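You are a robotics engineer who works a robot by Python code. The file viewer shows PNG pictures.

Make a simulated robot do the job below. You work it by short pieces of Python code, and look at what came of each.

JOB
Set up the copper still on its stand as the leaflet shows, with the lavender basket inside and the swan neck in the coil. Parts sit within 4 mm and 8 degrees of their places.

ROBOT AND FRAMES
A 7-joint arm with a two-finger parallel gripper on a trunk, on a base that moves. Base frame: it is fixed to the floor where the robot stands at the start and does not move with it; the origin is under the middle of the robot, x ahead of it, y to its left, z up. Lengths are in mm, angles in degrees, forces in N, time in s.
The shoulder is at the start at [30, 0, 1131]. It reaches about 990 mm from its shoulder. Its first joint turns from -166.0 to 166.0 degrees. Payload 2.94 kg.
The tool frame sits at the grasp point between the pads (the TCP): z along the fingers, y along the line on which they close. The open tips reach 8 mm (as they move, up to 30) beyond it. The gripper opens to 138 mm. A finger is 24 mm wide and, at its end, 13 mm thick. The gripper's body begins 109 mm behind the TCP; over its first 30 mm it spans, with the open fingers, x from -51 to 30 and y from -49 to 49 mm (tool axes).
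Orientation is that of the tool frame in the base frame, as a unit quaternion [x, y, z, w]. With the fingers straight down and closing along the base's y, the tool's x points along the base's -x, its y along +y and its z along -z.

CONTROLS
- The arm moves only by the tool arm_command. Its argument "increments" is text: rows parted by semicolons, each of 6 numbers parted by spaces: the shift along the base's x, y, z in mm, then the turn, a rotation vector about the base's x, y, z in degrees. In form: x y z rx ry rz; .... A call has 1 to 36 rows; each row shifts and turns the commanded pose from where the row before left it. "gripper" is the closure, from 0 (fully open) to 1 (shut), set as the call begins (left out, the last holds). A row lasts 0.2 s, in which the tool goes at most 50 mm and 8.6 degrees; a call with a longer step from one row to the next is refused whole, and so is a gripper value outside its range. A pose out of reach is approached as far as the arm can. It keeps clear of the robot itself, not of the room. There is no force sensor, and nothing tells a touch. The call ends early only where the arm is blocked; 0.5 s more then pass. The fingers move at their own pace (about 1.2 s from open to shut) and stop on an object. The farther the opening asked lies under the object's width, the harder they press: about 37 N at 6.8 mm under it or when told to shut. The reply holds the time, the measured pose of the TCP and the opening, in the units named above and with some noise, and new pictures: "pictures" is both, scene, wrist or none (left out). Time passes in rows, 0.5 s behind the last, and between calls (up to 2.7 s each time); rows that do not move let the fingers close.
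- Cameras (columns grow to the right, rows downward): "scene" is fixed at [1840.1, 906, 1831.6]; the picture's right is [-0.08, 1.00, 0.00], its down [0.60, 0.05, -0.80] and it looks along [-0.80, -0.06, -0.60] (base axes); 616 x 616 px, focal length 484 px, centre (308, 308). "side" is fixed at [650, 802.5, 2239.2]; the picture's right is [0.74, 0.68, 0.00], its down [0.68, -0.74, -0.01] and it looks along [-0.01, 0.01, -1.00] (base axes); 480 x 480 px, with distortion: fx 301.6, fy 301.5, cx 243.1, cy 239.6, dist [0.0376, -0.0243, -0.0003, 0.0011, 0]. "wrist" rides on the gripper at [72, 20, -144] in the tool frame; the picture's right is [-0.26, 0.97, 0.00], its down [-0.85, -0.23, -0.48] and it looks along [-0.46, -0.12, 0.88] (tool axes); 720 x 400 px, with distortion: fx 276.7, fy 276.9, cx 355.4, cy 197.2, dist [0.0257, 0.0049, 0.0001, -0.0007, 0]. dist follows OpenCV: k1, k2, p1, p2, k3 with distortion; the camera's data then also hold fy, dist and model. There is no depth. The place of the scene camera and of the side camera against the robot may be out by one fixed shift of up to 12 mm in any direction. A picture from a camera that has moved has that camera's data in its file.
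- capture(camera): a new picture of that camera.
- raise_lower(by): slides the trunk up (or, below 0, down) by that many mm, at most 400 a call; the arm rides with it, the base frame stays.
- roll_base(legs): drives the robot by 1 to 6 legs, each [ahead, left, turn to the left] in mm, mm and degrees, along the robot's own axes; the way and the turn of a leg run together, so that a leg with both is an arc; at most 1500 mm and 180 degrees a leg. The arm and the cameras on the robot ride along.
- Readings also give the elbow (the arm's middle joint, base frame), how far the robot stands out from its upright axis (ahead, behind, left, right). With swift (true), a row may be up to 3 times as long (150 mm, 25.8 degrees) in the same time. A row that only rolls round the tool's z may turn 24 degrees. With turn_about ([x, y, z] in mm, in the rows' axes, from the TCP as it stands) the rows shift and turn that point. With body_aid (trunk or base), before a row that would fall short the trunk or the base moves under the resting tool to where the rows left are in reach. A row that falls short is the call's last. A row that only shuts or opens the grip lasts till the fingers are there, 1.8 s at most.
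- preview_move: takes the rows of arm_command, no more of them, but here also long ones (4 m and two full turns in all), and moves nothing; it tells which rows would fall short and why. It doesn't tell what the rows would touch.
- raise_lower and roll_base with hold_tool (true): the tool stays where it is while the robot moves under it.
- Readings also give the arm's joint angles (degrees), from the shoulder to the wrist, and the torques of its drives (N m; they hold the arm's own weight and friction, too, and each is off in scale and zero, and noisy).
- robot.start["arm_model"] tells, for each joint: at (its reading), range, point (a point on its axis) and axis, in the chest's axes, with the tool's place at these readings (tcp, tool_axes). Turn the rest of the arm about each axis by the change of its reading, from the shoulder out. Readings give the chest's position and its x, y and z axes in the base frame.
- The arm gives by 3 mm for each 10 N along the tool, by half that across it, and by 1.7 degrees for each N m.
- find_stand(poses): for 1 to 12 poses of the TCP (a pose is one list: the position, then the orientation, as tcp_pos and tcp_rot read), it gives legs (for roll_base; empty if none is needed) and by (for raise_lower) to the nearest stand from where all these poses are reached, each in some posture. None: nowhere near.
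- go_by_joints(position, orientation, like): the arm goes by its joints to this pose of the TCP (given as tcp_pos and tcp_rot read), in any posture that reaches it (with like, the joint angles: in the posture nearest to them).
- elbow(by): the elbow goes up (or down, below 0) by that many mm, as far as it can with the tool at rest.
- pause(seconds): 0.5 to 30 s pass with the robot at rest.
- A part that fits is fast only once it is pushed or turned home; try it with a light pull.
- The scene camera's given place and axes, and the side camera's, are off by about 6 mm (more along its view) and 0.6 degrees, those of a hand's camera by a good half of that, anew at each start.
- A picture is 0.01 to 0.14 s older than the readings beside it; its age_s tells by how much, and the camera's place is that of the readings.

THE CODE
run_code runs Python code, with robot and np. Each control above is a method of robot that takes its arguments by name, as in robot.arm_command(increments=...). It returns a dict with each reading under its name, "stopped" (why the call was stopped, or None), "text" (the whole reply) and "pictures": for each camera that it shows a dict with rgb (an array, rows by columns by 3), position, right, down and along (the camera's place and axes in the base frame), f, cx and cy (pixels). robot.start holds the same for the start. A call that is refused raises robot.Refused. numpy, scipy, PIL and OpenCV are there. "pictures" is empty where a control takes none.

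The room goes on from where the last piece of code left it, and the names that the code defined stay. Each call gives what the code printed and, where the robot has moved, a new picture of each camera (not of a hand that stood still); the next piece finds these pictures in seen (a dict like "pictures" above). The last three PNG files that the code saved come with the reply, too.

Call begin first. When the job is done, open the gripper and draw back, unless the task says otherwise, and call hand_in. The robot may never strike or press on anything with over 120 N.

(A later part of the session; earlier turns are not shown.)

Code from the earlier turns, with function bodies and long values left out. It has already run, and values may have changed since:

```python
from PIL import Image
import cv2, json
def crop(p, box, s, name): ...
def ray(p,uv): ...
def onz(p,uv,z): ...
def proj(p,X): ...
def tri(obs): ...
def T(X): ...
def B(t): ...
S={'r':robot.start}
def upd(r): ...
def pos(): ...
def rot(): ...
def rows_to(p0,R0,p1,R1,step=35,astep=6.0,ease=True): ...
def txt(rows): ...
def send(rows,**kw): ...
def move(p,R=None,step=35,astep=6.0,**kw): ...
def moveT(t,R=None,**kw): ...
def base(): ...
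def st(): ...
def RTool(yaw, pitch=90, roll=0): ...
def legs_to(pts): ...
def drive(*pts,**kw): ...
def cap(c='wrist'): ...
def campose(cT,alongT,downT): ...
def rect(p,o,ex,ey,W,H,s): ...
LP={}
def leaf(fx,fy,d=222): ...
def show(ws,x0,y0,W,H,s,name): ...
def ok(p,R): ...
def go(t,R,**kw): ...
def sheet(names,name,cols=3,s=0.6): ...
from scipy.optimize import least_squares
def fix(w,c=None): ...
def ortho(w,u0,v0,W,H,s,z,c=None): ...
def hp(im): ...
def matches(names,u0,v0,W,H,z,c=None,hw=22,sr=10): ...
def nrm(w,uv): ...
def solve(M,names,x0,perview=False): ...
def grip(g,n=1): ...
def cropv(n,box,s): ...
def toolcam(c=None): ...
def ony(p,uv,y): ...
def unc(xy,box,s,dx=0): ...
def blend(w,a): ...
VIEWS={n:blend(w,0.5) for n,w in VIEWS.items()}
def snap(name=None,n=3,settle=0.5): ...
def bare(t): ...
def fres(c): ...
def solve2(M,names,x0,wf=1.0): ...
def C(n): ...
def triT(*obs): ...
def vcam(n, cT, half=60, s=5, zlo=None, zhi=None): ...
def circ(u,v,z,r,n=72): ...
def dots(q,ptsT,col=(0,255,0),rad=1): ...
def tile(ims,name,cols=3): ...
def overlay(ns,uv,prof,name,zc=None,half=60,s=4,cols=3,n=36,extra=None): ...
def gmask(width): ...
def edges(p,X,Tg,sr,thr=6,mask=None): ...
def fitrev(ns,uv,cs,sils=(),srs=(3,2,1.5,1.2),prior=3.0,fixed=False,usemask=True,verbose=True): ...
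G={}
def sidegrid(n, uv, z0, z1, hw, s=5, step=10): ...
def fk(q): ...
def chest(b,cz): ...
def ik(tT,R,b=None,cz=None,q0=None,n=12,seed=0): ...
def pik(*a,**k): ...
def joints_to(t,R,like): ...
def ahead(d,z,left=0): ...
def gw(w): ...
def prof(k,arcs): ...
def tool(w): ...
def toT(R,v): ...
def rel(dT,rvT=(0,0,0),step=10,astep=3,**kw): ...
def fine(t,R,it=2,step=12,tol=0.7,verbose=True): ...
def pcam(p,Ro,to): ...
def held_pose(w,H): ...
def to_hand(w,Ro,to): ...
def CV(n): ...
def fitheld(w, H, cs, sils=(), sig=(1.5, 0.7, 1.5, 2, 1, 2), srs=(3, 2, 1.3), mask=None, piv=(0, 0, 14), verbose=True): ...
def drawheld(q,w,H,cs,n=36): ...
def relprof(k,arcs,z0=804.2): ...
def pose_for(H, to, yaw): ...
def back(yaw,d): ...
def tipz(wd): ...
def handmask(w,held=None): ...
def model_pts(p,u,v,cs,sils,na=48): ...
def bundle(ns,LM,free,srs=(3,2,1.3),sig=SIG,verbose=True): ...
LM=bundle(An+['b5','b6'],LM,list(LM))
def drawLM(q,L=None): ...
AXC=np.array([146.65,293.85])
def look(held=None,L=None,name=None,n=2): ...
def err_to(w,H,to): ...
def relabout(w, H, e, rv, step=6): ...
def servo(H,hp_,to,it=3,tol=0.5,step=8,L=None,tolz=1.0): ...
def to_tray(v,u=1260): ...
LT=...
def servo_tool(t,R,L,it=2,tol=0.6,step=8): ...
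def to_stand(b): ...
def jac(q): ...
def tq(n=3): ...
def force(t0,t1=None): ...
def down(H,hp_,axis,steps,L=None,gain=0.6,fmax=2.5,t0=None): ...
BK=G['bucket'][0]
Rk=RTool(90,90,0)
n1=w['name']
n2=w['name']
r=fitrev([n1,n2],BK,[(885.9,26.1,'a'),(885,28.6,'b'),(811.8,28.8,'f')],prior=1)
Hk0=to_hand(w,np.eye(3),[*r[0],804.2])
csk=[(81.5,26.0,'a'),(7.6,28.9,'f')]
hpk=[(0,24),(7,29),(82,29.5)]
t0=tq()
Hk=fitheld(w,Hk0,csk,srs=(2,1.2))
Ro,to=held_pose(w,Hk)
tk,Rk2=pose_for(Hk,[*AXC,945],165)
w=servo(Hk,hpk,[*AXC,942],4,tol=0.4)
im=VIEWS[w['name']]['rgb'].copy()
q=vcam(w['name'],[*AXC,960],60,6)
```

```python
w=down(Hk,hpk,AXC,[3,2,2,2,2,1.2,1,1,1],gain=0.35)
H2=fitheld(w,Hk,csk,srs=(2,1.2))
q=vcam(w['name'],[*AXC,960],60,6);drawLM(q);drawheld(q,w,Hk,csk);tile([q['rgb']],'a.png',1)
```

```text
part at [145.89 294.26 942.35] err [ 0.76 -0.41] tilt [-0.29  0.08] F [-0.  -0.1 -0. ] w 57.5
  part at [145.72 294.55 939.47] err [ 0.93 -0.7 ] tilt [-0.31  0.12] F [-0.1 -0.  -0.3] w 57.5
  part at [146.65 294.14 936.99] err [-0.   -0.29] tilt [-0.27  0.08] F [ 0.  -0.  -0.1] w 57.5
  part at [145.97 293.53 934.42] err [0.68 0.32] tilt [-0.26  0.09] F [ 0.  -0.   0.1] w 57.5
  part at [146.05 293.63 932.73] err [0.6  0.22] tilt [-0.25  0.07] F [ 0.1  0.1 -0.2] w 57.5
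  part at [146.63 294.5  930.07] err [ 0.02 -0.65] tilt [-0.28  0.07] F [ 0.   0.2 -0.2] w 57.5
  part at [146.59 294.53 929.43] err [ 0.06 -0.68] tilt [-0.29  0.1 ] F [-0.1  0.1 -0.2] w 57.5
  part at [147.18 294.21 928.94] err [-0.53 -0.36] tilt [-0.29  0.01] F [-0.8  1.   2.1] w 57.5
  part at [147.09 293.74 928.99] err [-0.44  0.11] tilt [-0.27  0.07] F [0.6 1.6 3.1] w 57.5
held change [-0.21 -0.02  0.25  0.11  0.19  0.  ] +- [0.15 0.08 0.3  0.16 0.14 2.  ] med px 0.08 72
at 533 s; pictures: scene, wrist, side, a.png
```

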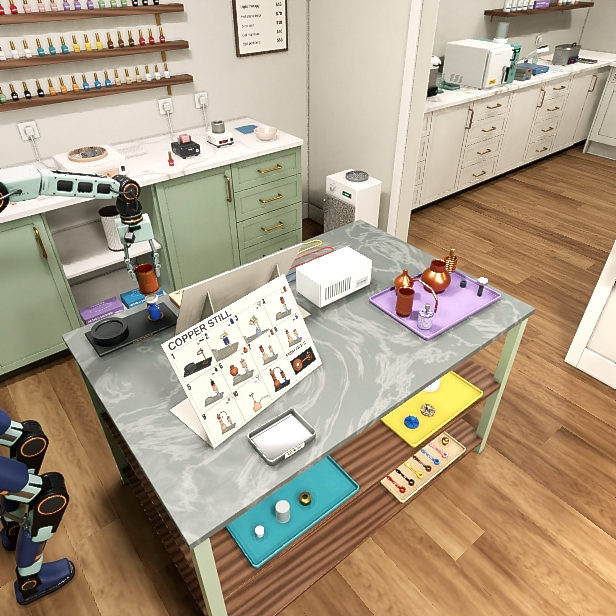

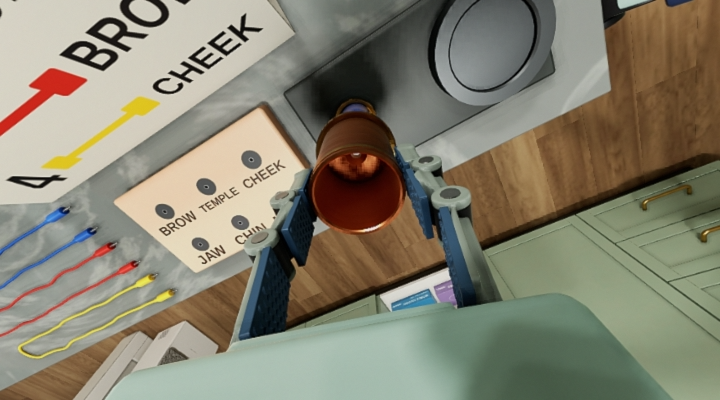

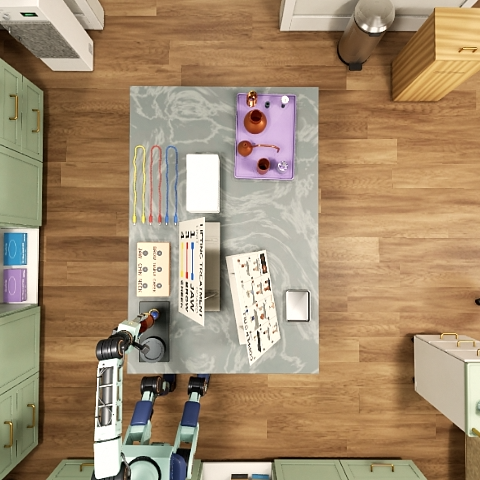

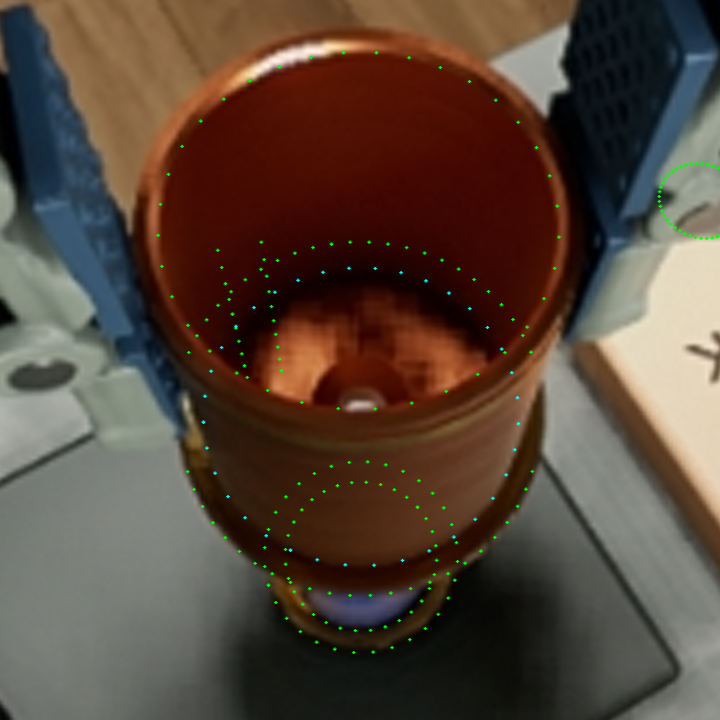

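```python
rel([0,0,0.6]); grip(gw(63)); grip(gw(80))
LM['high'][2]=[(937.2,33.6,None),(930.8,33.6,'f')]
low=LM.pop('low')
rel([0,0,45],step=10); n1=look()['name']
rel([-35,10,15],step=15); n2=look()['name']
go([140,270,1075],RTool(90,90,0)); n3=look()['name']
go([150,230,1060],RTool(90,60,0)); n4=look()['name']
ns=[n1,n2,n3,n4]
G['bucket_s']=fitrev(ns,AXC,[(1010.5,26,'a'),(1005,28.9,None),(945,28.9,None)],[(1,2)],prior=1)
overlay(ns,G['bucket_s'][0],G['bucket_s'][1][:1]+[(940,4),(940,9)],'a.png',zc=970,half=60,s=5,cols=2)
```

```text
uv [146.62 293.02] z,r [[1010.9, 25.8], [1005.0, 29.0], [945.0, 28.8]] med px 0.20
at 544 s; pictures: scene, wrist, side, a.png
```

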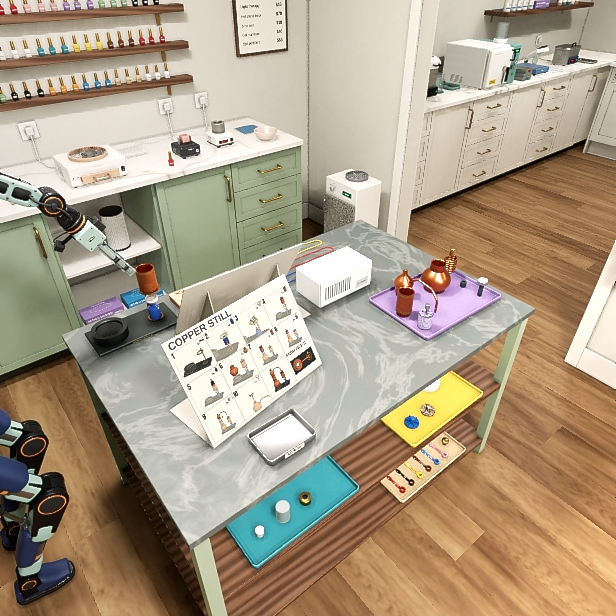

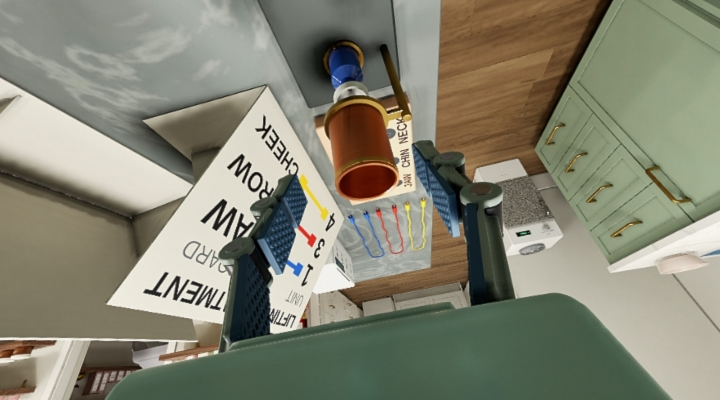

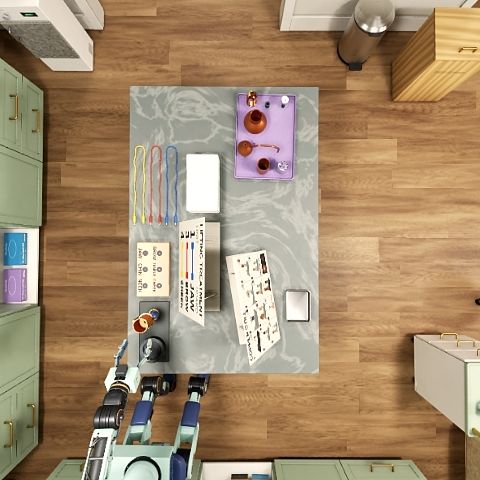

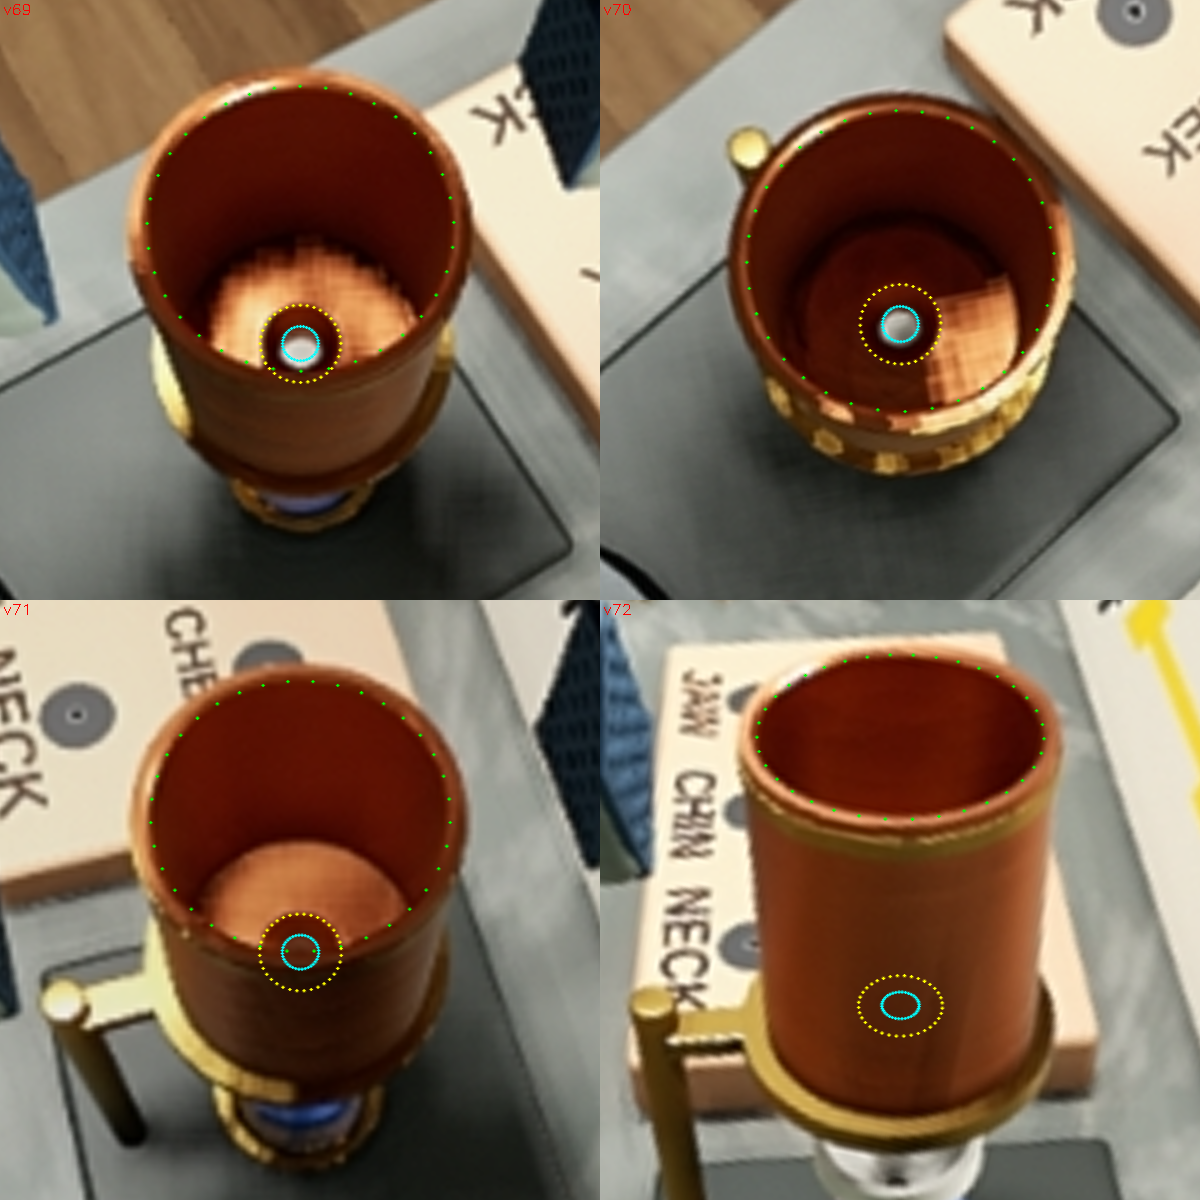

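```python
OCC=[(146.6,293.5,937,1011,28.0)]
def visible(p,X):
    cam=T(p['position']); vis=np.ones(len(X),bool); t=np.linspace(0.02,0.97,60)[None,:,None]
    Pq=cam+(X[:,None]-cam)*t
    for u,v,z0,z1,r in OCC:
        own=np.hypot(X[:,0]-u,X[:,1]-v)<r+2.5
        own&=(X[:,2]>z0-2)&(X[:,2]<z1+3)
        vis&=own|~((np.hypot(Pq[...,0]-u,Pq[...,1]-v)<r+2.5)&(Pq[...,2]>z0)&(Pq[...,2]<z1+1)).any(1)
    return vis
_edges=edges
def edges(p,X,Tg,sr,thr=6,mask=None):
    e,n,g=_edges(p,X,Tg,sr,thr,mask)
    if thr==12: g&=visible(p,X)
    return e,n,g
LM['bucket']=[146.6,293.3,[(1010.8,25.9,'a'),(1000,28.9,None),(945,28.9,None)],[(1,2)]]
LM=bundle(ns,LM,['bucket','d4','d5'])
show(LP['br'],378,240,40,40,16,'a.png');a=np.array(Image.open('a.png'))
show(LP['br'],330,243,30,30,640/30,'a.png');b=np.array(Image.open('a.png'))[:640,:640]
def topview(n,uv,z,half,s):
    # leaflet convention: +v to the right, -u up
    return rect(C(n),np.array([uv[0]-half,uv[1]-half,z]),np.array([0,1.,0]),np.array([1.,0,0]),2*half,2*half,s)
c=topview('t6',G['coil'][0],895,40,8); d=topview('t6',G['thermo'][0],869.5,25,12.8)
tile([a,b,c,d],'a.png',2)
```

```text
v69 [ 0.05 -0.13  0.09  0.03 -0.    0.02] 326 med px 0.08
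v70 [ 0.41  0.2   0.28  0.09  0.03 -0.01] 413 med px 0.08
v71 [-0.29 -0.02 -0.29 -0.03  0.08 -0.  ] 392 med px 0.08
v72 [-0.33 -0.05 -0.24 -0.02  0.05  0.01] 176 med px 0.14
bucket [146.66 293.06] [[1011.0, 25.9], [1000.0, 28.9], [945.0, 28.8]]
d4 [108.24 579.24] [[831.7, 12.2]]
d5 [173.1  578.81] [[831.9, 12.2]]
at 544 s; pictures: a.png
```

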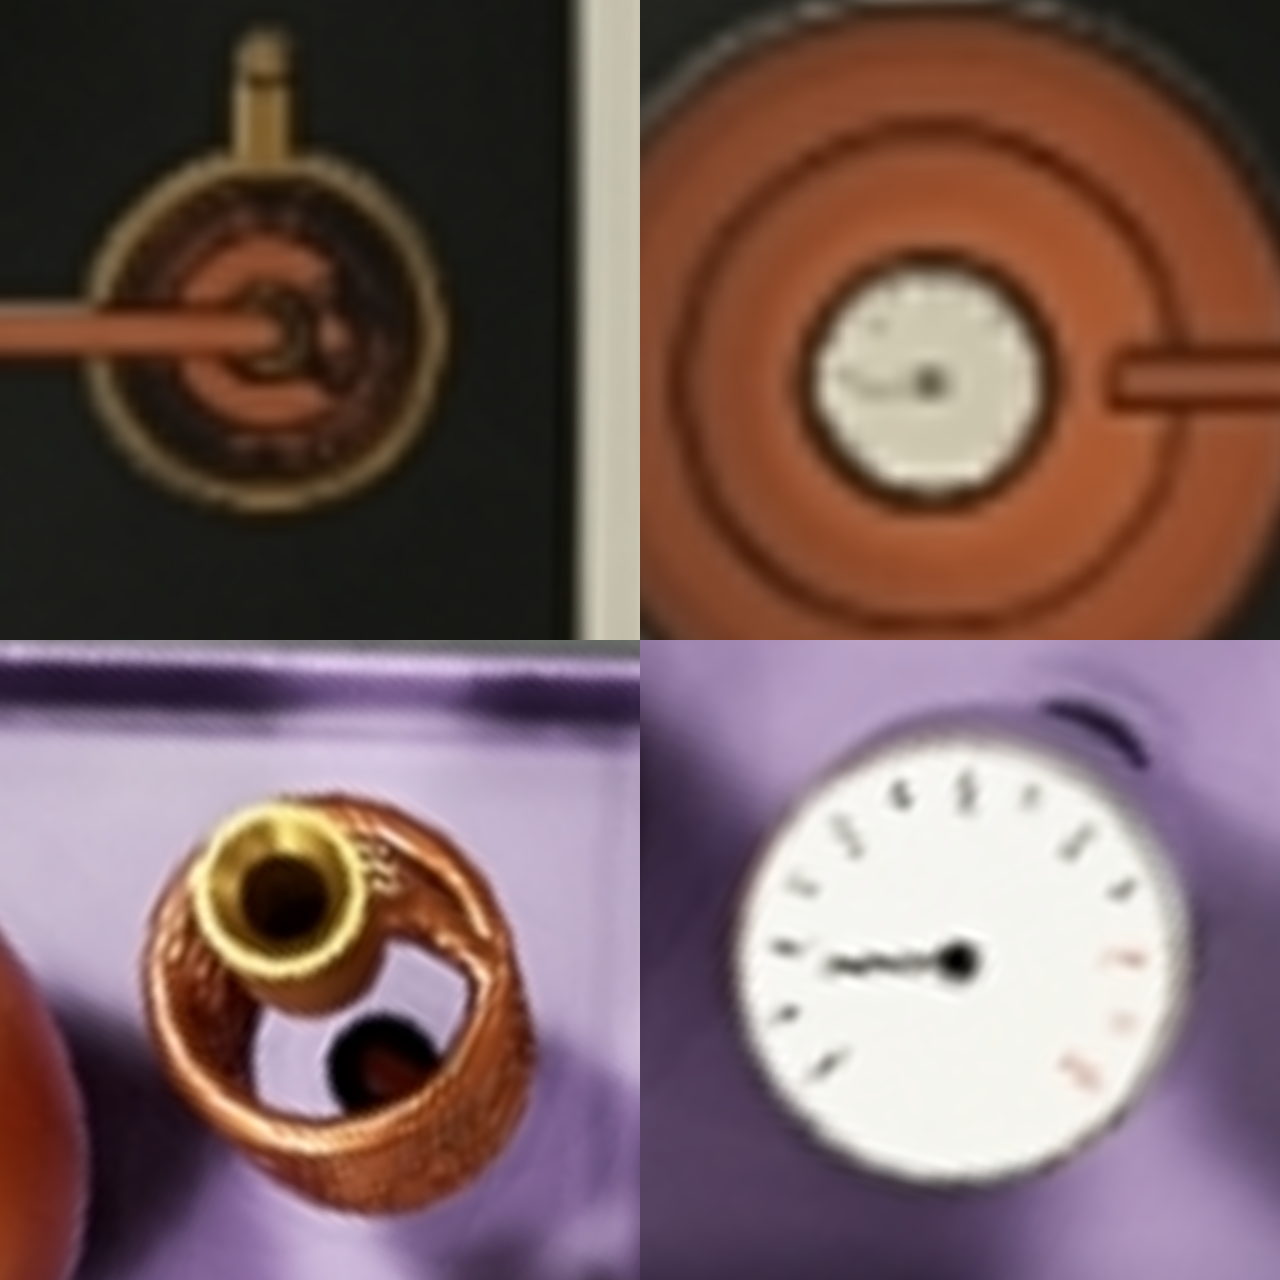

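```python
go([150,170,1150],RTool(90,75,0)); go(ahead(430,1260),RTool(90,90,0)); grip(gw(36))
drive((300,-420,90)); to_tray(1280,1240); st()
OCC_S=list(OCC); OCC=[]
CO=G['coil'][0]; Rc=RTool(165,90,0)
go([CO[0]+30,CO[1],1100],Rc); go([*CO,1000],Rc,step=25); st()
w=servo_tool([*CO,975],Rc,LT,1); n1=w['name']
w=servo_tool([*CO,934.5],Rc,LT,2); n2=w['name']
r=fitrev([n1,n2],CO,[(924.7,9.2,'a'),(902.4,9.2,'f')],[(0,1)],prior=1,usemask=False)
overlay([n1,n2],r[0],r[1]+[(890,23.5),(833,23.5)],'a.png',zc=890,half=50,s=7,cols=2)
```

```text
base [ 293.7  -420.94   90.  ] want (300, -420, 90)
base [ 923.16 -425.27   89.  ] want (912, -420, 90)
base [1316.46   -7.17 -179.4 ] want (1320, 0, 180)
base [1285.78  798.91 -179.6 ] want (1290, 800, 180)
base [1243.57 1289.8   179.5 ] want (1240, 1280, 180)
t 575.2 tcpT [ 811.74 1299.89 1261.7 ] w 35.7 base [1243.57 1289.8   179.5 ] chest z 1130.9
  toolx [1.0, 0.009, 0.002] toolz [0.002, 0.006, -1.0] q [2.6, 3.1, 2.1, 85.1, -0.5, 91.9, -1.8] out [484.0, 283.0, 293.0, 283.0]
move err [ 2.75 -0.69  1.7 ]
t 579.5 tcpT [ 600.17 1281.29 1002.2 ] w 35.7 base [1243.49 1290.01  179.5 ] chest z 1130.9
  toolx [0.965, -0.261, 0.0] toolz [0.001, 0.002, -1.0] q [-1.3, 44.0, 0.5, 67.0, -0.5, 69.2, 16.3] out [697.0, 283.0, 292.0, 283.0]
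  tool at [ 600.13 1280.49 1001.99] err [ -1.21   1.59 -26.99] [-0.08  0.08  0.26] pv [ 0.29 -0.12  0.31] tq [0.38, -17.87, -0.15, -6.6, -0.04, 0.01, -0.03]
  tool at [ 598.5  1282.68  974.57] err [ 0.41 -0.59  0.43] [-0.11  0.01  0.25] pv [0.55 0.03 0.29] tq [0.46, -18.13, -0.02, -6.47, -0.02, 0.01, -0.02]
  tool at [ 598.54 1282.68  974.62] err [  0.38  -0.6  -40.12] [-0.11  0.02  0.26] pv [0.49 0.03 0.23] tq [0.42, -17.78, 0.01, -6.75, -0.03, 0.0, -0.01]
  tool at [ 599.4  1282.05  935.84] err [-0.48  0.03 -1.34] [ 0.15 -0.11 -0.17] pv [-0.08  0.29 -0.76] tq [0.39, -18.11, 0.12, -6.49, -0.05, 0.02, -0.04]
  tool at [ 599.54 1282.06  934.85] err [-0.63  0.02 -0.35] [ 0.13 -0.13 -0.14] pv [0.34 0.6  0.4 ] tq [0.36, -18.14, -0.05, -6.4, -0.03, -0.01, -0.02]
uv [ 598.71 1281.9 ] z,r [[924.6, 9.4], [903.8, 9.7]] med px 0.14
at 585 s; pictures: scene, wrist, side, a.png
```

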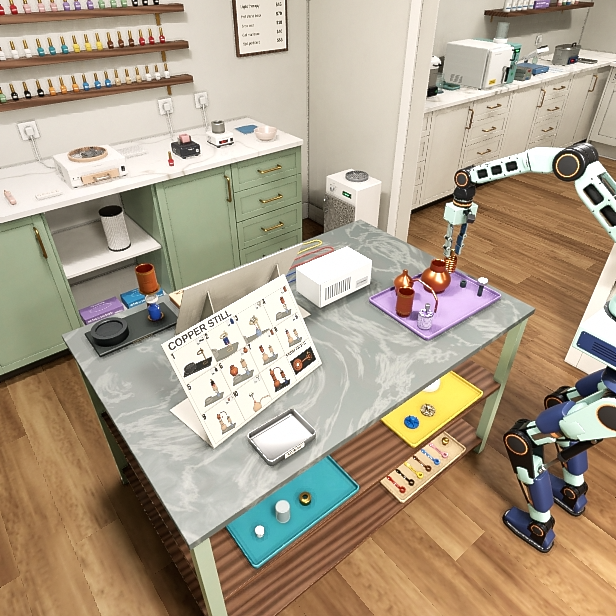

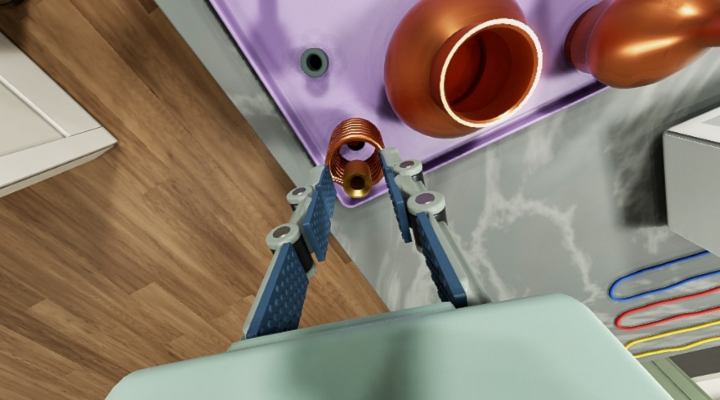

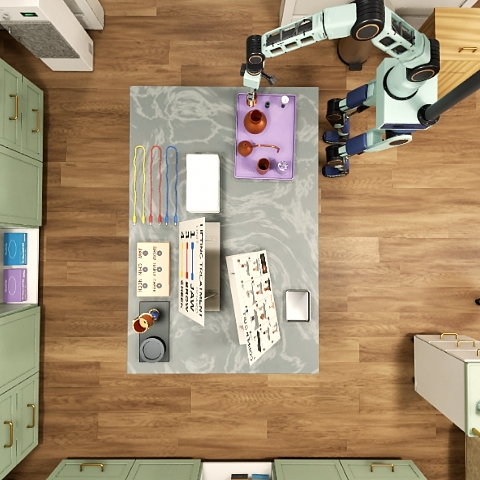

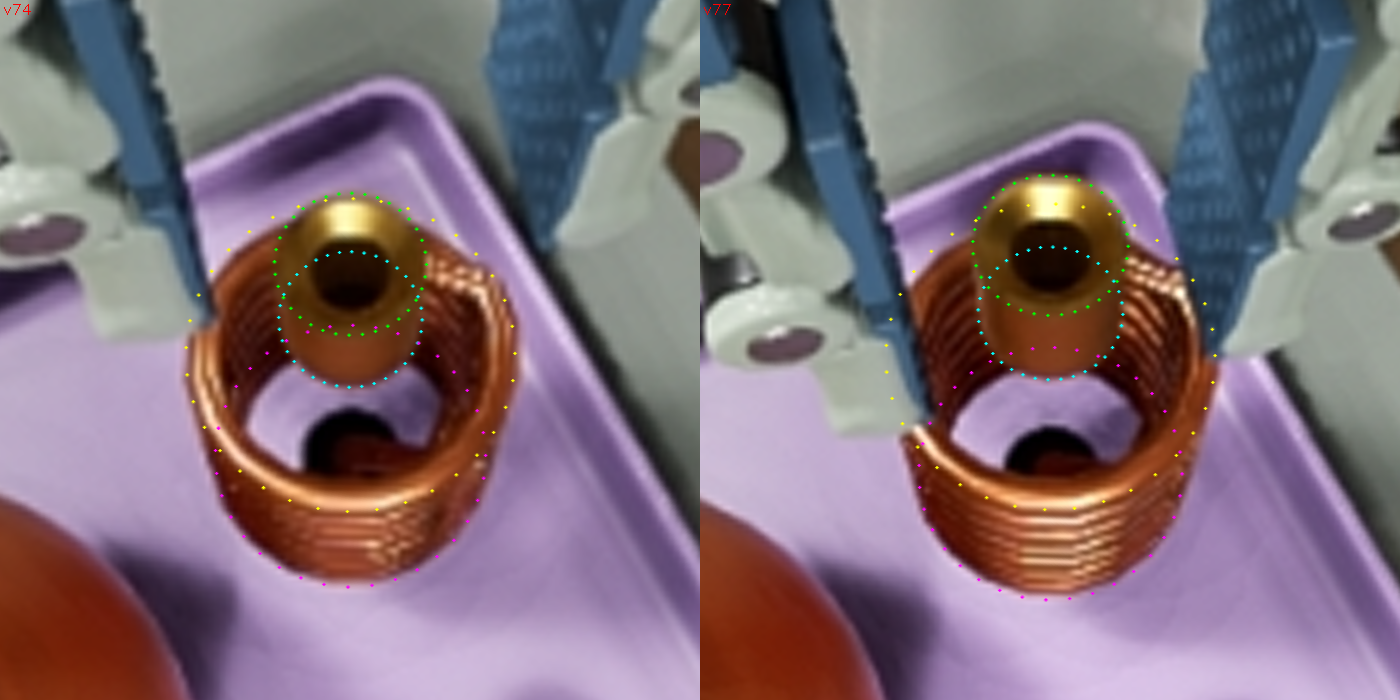

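```python
def tune(w,H,cs,sils=()):
    # adjust only the radii so that the model matches this picture at the known pose
    q=pcam(fix(w),*held_pose(w,H)); cs=list(cs)
    for sr in (2.5,1.5,1.2):
        e,n,g=_edges(q,*model_pts(q,0,0,cs,sils),sr)
        mk=lambda x:[(c[0],c[1]+d,c[2]) for c,d in zip(cs,x)]
        s=least_squares(lambda x:np.r_[np.sum((proj(q,B(model_pts(q,0,0,mk(x),sils)[0]))-e)*n,1)[g],x*0.3],np.zeros(len(cs)),loss='cauchy',f_scale=0.5); cs=mk(s.x)
    print('tuned',[(round(c[0],1),round(float(c[1]),2),c[2]) for c in cs]); return cs
Hc0=to_hand(w,np.eye(3),[*r[0],804.2]);print(Hc0[1])
csc=tune(w,Hc0,[(120.4,9.4,'a'),(30.5,23.2,'f')]); hpc=[(0,4),(24,24),(90,24),(98,10),(121,10)]
Hc0b=fitheld(w,Hc0,csc,srs=(2,1.2),piv=(0,0,19))
grip(gw(24));grip(gw(10));print(S['r']['width']); t0=tq()
LT['choldr']=[*CO,[(803.7,8.8,'f')],[]]; del LT['coil']
for dz in (3,9,12,16):
    rel([0,0,dz],step=4); print(force(t0))
w=look((Hc0,hpc),LT)
Hc=fitheld(w,Hc0,csc,srs=(3,2,1.2),piv=(0,0,19)); Ro,to=held_pose(w,Hc);print(to,Ro[:,2]*57.3)
q=vcam(w['name'],to+[0,0,70],50,7);drawheld(q,w,Hc,csc+[(0,3)]);tile([q['rgb']],'a.png',1)
go([*CO,1060],Rc); go([760,1100,1150],Rc)
sc2=cap('scene'); x=proj(sc2,pos()-[0,0,70])[0].astype(int); crop(sc2,(x[0]-45,x[1]-50,x[0]+45,x[1]+50),8,'b.png')
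```

```text
[ -0.54  -0.   130.65]
tuned [(120.4, 9.43, 'a'), (30.5, 23.33, 'f')]
held change [ 0.02 -0.03 -0.06 -0.03 -0.07  0.  ] +- [0.37 0.13 0.82 0.18 0.19 2.  ] med px 0.12 70
17.4
[-0.33  0.45 -1.21]
[-0.27  0.33 -1.25]
[-0.17  0.45 -1.42]
[-0.2   0.3  -0.59]
held change [ 0.27 -0.29 -0.   -0.08  0.27  0.03] +- [0.4  0.15 0.88 0.19 0.2  2.  ] med px 0.17 72
[ 598.94 1281.19  842.99] [-0.36  0.03 57.3 ]
move err [-1.35 -3.52  1.5 ]
at 596 s; pictures: scene, wrist, side, a.png, b.png
```

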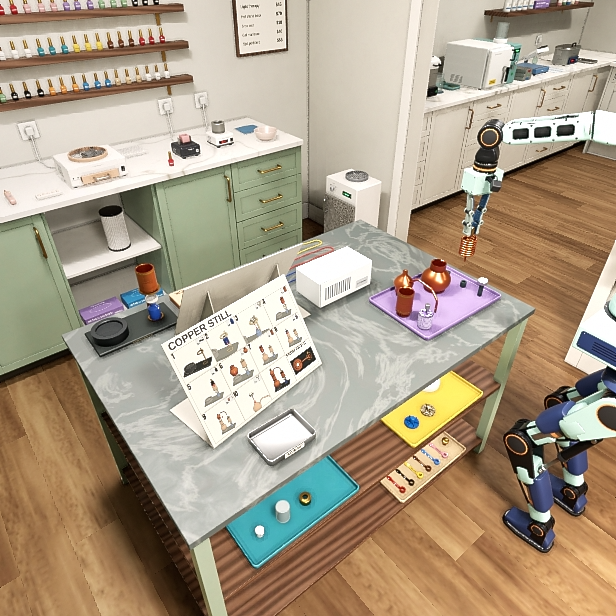

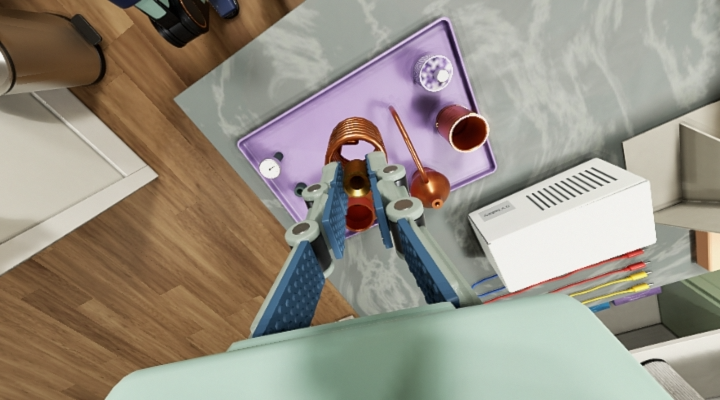

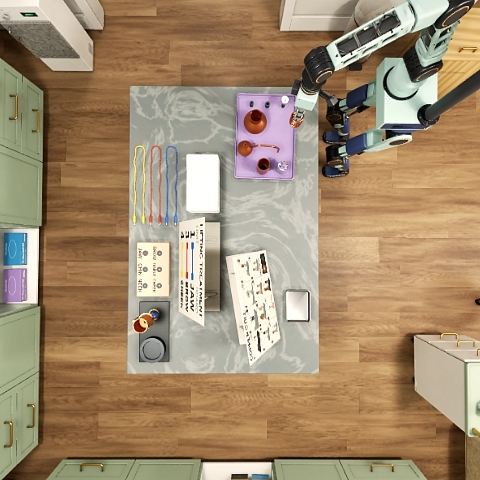

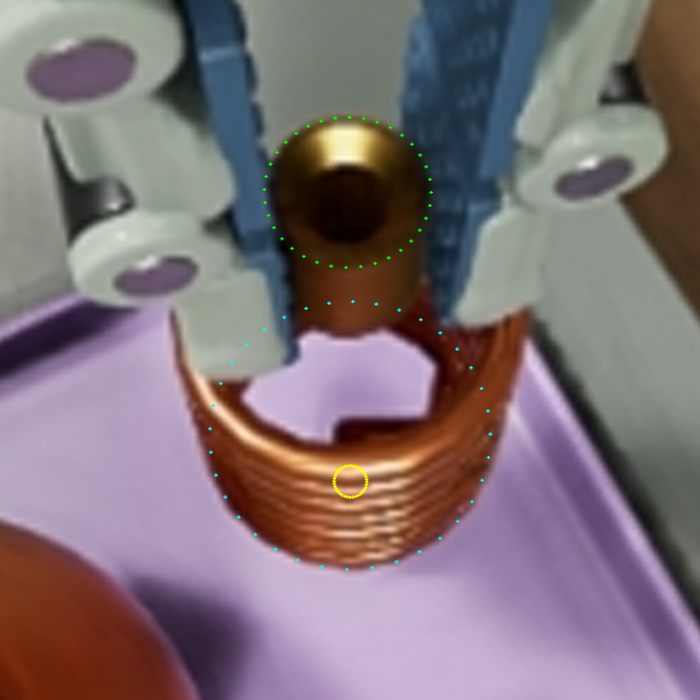

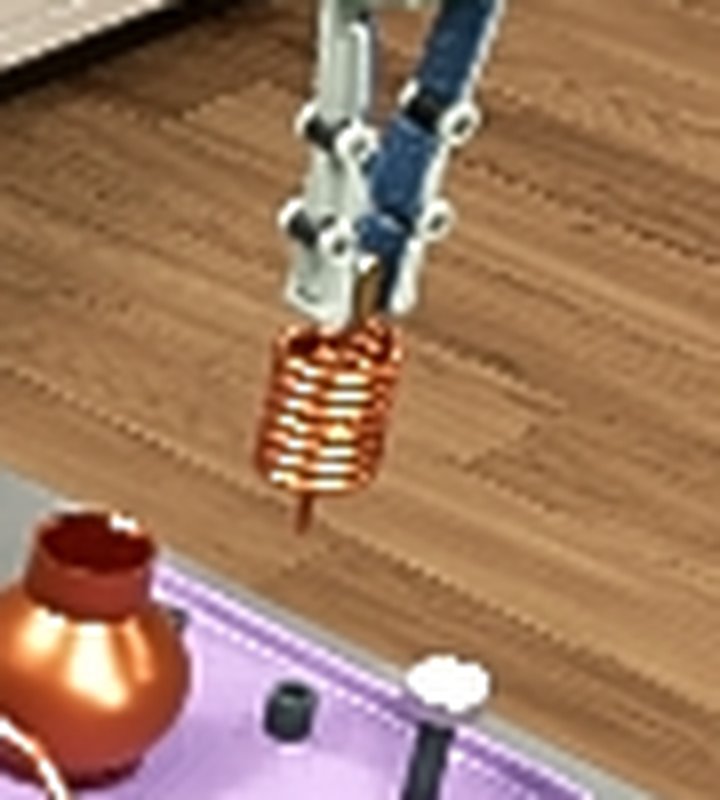

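```python
go(ahead(430,1300),RTool(180,90,0))
to_stand((150,-345,90)); OCC=list(OCC_S)
BC=np.array(LM['bucket'][:2])
tc_,Rc2=pose_for(Hc,[*BC,1025],165);print(tc_)
go(tc_+[0,-80,110],Rc2); go(tc_+[0,0,15],Rc2,step=25); st()
w=servo(Hc,hpc,[*BC,1022],1)
H2=fitheld(w,Hc,csc,srs=(2,1.2),piv=(0,0,19))
w=servo(Hc,hpc,[*BC,1000],1,step=6)
q=vcam(w['name'],[*BC,1040],60,6);drawLM(q);drawheld(q,w,Hc,csc);tile([q['rgb']],'a.png',1)
```

```text
move err [ 1.66  3.6  -0.4 ]
base [1279.61  795.63  179.2 ] want (1290, 800, 180)
base [1319.81  -16.95  179.5 ] want (1320, 0, 180)
base [ 929.4  -416.19   91.2 ] want (912, -420, 90)
base [ 140.14 -336.12   89.2 ] want (150, -345, 90)
[ 147.23  292.96 1155.65]
t 629.1 tcpT [ 147.65  293.82 1169.5 ] w 17.4 base [ 140.22 -336.19   89.2 ] chest z 1131.9
  toolx [0.966, -0.257, -0.008] toolz [-0.007, 0.004, -1.0] q [2.5, 38.0, 4.9, 50.0, -2.6, 91.8, -74.7] out [681.0, 283.0, 292.0, 283.0]
  part at [ 147.42  292.98 1040.23] err [ -0.76   0.08 -18.23] tilt [ 0.04 -0.4 ] pv [0.12 0.46 0.47] w 17.4
  part at [ 145.7   292.81 1019.83] err [0.96 0.25 2.17] tilt [-0.32 -0.07] pv [ 0.24  0.01 -0.42] w 17.4
held change [-0.36 -0.2   0.69 -0.38  0.22  0.01] +- [0.43 0.17 0.94 0.21 0.22 2.  ] med px 0.23 68
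  part at [ 145.73  292.79 1019.84] err [  0.92   0.27 -19.84] tilt [-0.32 -0.07] pv [ 0.23 -0.02 -0.44] w 17.4
  part at [ 147.55  292.41 1002.53] err [-0.89  0.65 -2.53] tilt [0.04 0.36] pv [-0.29  0.35 -0.15] w 17.4
at 633 s; pictures: scene, wrist, side, a.png
```

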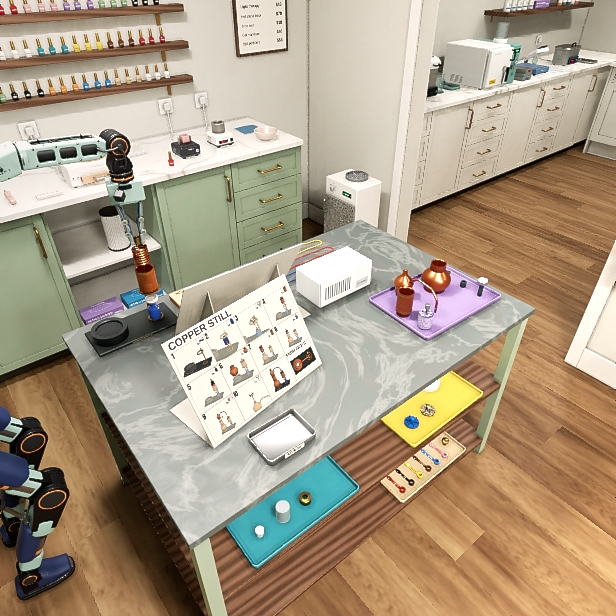

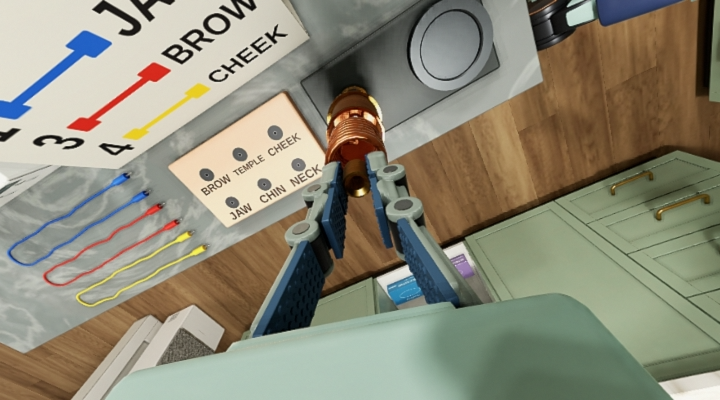

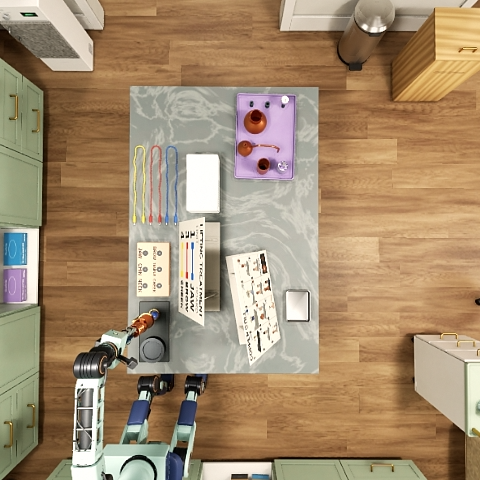

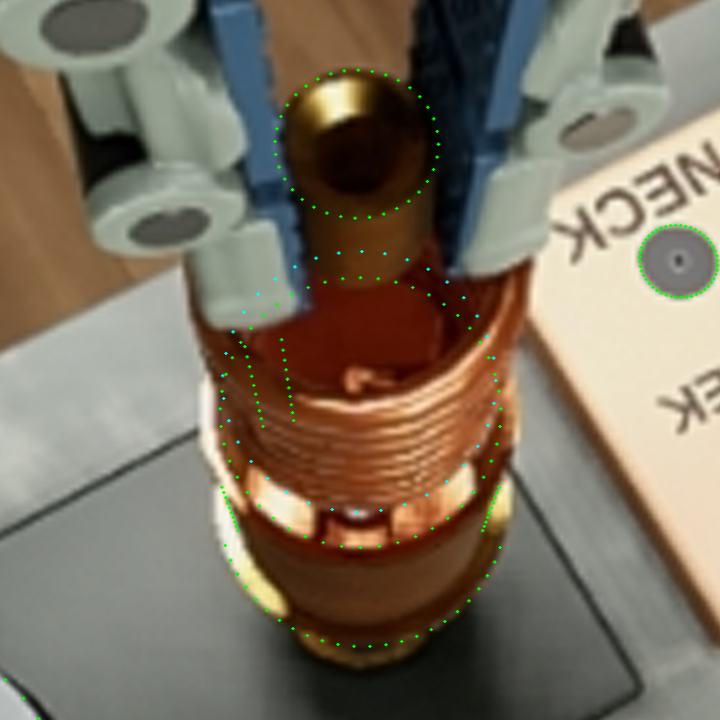

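```python
w=down(Hc,hpc,BC,[8,4,4,4,8,10,10,8,5,4,3,3,4,4,3,2,2,2,1.5,1.5,1.5,1.5,1.5],gain=0.35)
q=vcam(w['name'],[*BC,1010],60,6);drawLM(q);drawheld(q,w,Hc,csc);tile([q['rgb']],'a.png',1)
```

```text
part at [ 147.58  292.59 1002.11] err [-0.92  0.47] tilt [0.07 0.35] F [ 0.1  0.1 -0.1] w 17.4
  part at [146.48 293.84 994.26] err [ 0.17 -0.78] tilt [0.11 0.33] F [-0.1  0.2 -0.5] w 17.4
  part at [145.83 293.34 990.51] err [ 0.82 -0.28] tilt [0.1  0.32] F [-0.  -0.1 -0.3] w 17.4
  part at [146.1  293.72 986.56] err [ 0.56 -0.66] tilt [0.09 0.32] F [ 0.  -0.  -0.3] w 17.4
  part at [146.88 292.9  981.48] err [-0.22  0.16] tilt [0.07 0.34] F [-0.1  0.1  0. ] w 17.4
  part at [146.25 292.5  974.81] err [0.4  0.56] tilt [0.08 0.28] F [ 0.  -0.1 -0.2] w 17.4
  part at [147.11 293.35 963.99] err [-0.46 -0.29] tilt [0.09 0.3 ] F [ 0.1  0.1 -0.6] w 17.4
  part at [146.92 293.4  954.46] err [-0.27 -0.34] tilt [0.1  0.35] F [ 0.1  0.1 -0.2] w 17.4
  part at [147.08 293.95 946.83] err [-0.42 -0.89] tilt [0.05 0.35] F [ 0.  -0.1  0.3] w 17.4
  part at [146.32 293.13 940.88] err [ 0.34 -0.07] tilt [0.08 0.33] F [ 0.2  0.1 -0.2] w 17.4
  part at [146.03 292.55 936.11] err [0.63 0.51] tilt [0.07 0.36] F [ 0.1  0.2 -0.3] w 17.4
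  part at [146.69 293.52 933.7 ] err [-0.04 -0.46] tilt [0.08 0.33] F [ 0.1  0.3 -0.5] w 17.4
  part at [147.34 292.37 930.22] err [-0.69  0.69] tilt [0.1  0.38] F [ 0.2  0.2 -0.2] w 17.4
  part at [145.98 292.32 925.99] err [0.68 0.74] tilt [0.08 0.37] F [ 0.   0.1 -0.3] w 17.4
  part at [146.55 293.36 922.79] err [ 0.1 -0.3] tilt [0.09 0.36] F [ 0.1  0.3 -0.7] w 17.4
  part at [146.57 293.55 920.35] err [ 0.09 -0.49] tilt [0.09 0.31] F [ 0.1  0.3 -0.6] w 17.4
  part at [146.48 293.63 917.31] err [ 0.18 -0.57] tilt [0.07 0.37] F [ 0.1  0.3 -0.6] w 17.4
  part at [147.33 293.17 915.1 ] err [-0.68 -0.11] tilt [0.1  0.35] F [ 0.1  0.1 -0.4] w 17.4
  part at [146.59 292.6  913.68] err [0.07 0.46] tilt [0.09 0.32] F [0.2 0.2 0.4] w 17.4
  part at [146.45 292.69 913.78] err [0.2  0.37] tilt [0.15 0.42] F [ 1.3 -0.7  2.9] w 17.4
at 659 s; pictures: scene, wrist, side, a.png
```

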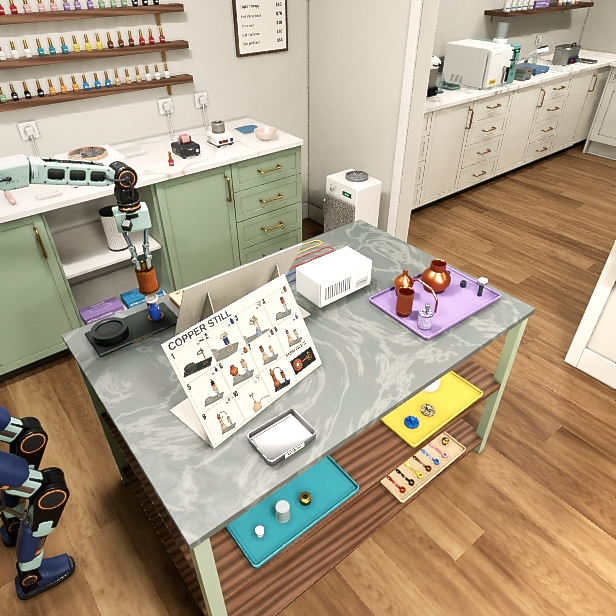

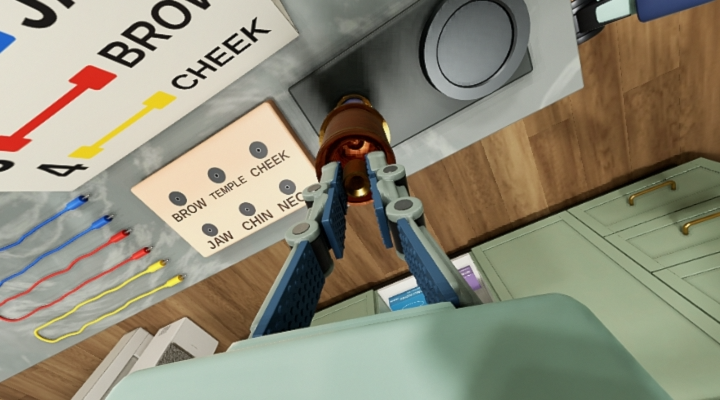

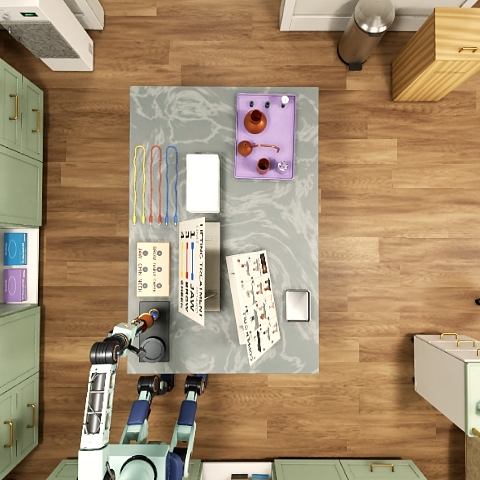

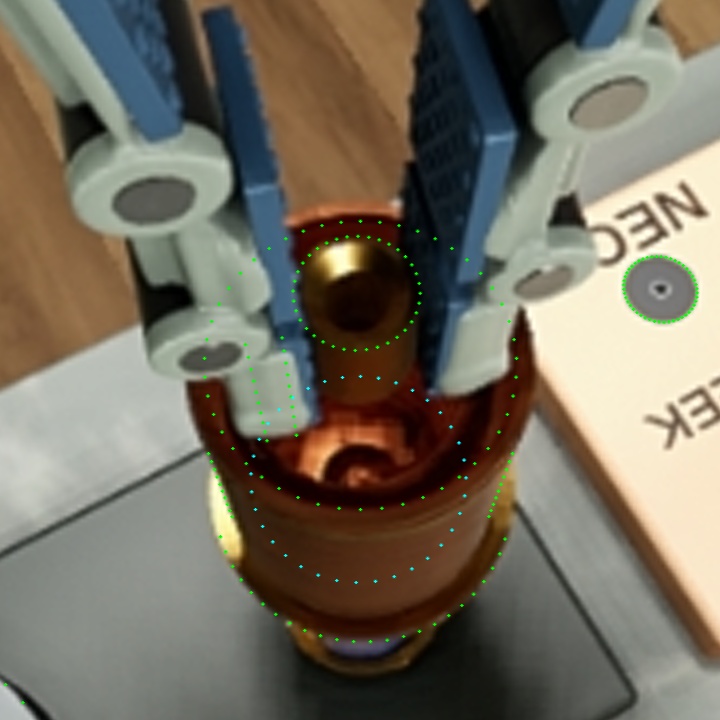

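```python
rel([0,0,0.8]); grip(gw(23)); grip(gw(34))
rel([0,0,40],step=8); grip(gw(76)); n1=look()['name']
go([140,270,1100],RTool(90,90,0)); n2=look()['name']
go([150,210,1080],RTool(90,60,0)); n3=look()['name']
go([165,150,1020],RTool(97,50,0)); go([190,170,965],RTool(110,40,0)); n4=look()['name']; st()
LM['cup']=[146.6,293,[(1034.1,9.4,'b'),(1015,9.3,None)],[(0,1)]]
OCC=OCC_S=OCC_S+[(146.6,293,1012,1034,8)]
LM=bundle([n1,n2,n3,n4],LM,['bucket','cup'])
ims=[]
for n in (n1,n2,n3,n4):
    q=vcam(n,[*BC,975 if n!=n4 else 940],75 if n!=n4 else 110,4.4 if n!=n4 else 3);drawLM(q);ims.append(q['rgb'][:660,:660])
tile(ims,'a.png',2)
```

```text
move err [ 1.   -2.57 -2.4 ]
t 674.3 tcpT [190.81 172.21 967.3 ] w 75.8 base [ 140.22 -336.19   89.2 ] chest z 1131.8
  toolx [0.221, -0.606, -0.764] toolz [-0.257, 0.72, -0.645] q [16.9, 19.9, -5.9, 140.1, 119.7, 38.8, -155.8] out [553.0, 283.0, 292.0, 283.0]
v103 [ 0.06  0.42  0.24 -0.05 -0.04  0.03] 392 med px 0.10
v104 [-0.19  0.41  0.09 -0.04  0.03  0.06] 459 med px 0.08
v105 [ 0.45  0.08 -0.43  0.01  0.03  0.  ] 226 med px 0.12
v106 [ 0.9  -0.57 -0.08 -0.06  0.03 -0.01] 439 med px 0.13
bucket [146.59 293.16] [[1011.8, 26.3], [1000.0, 28.6], [945.0, 28.7]]
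cup [146.45 292.64] [[1035.8, 9.2], [1015.0, 9.6]]
at 674 s; pictures: scene, wrist, side, a.png
```

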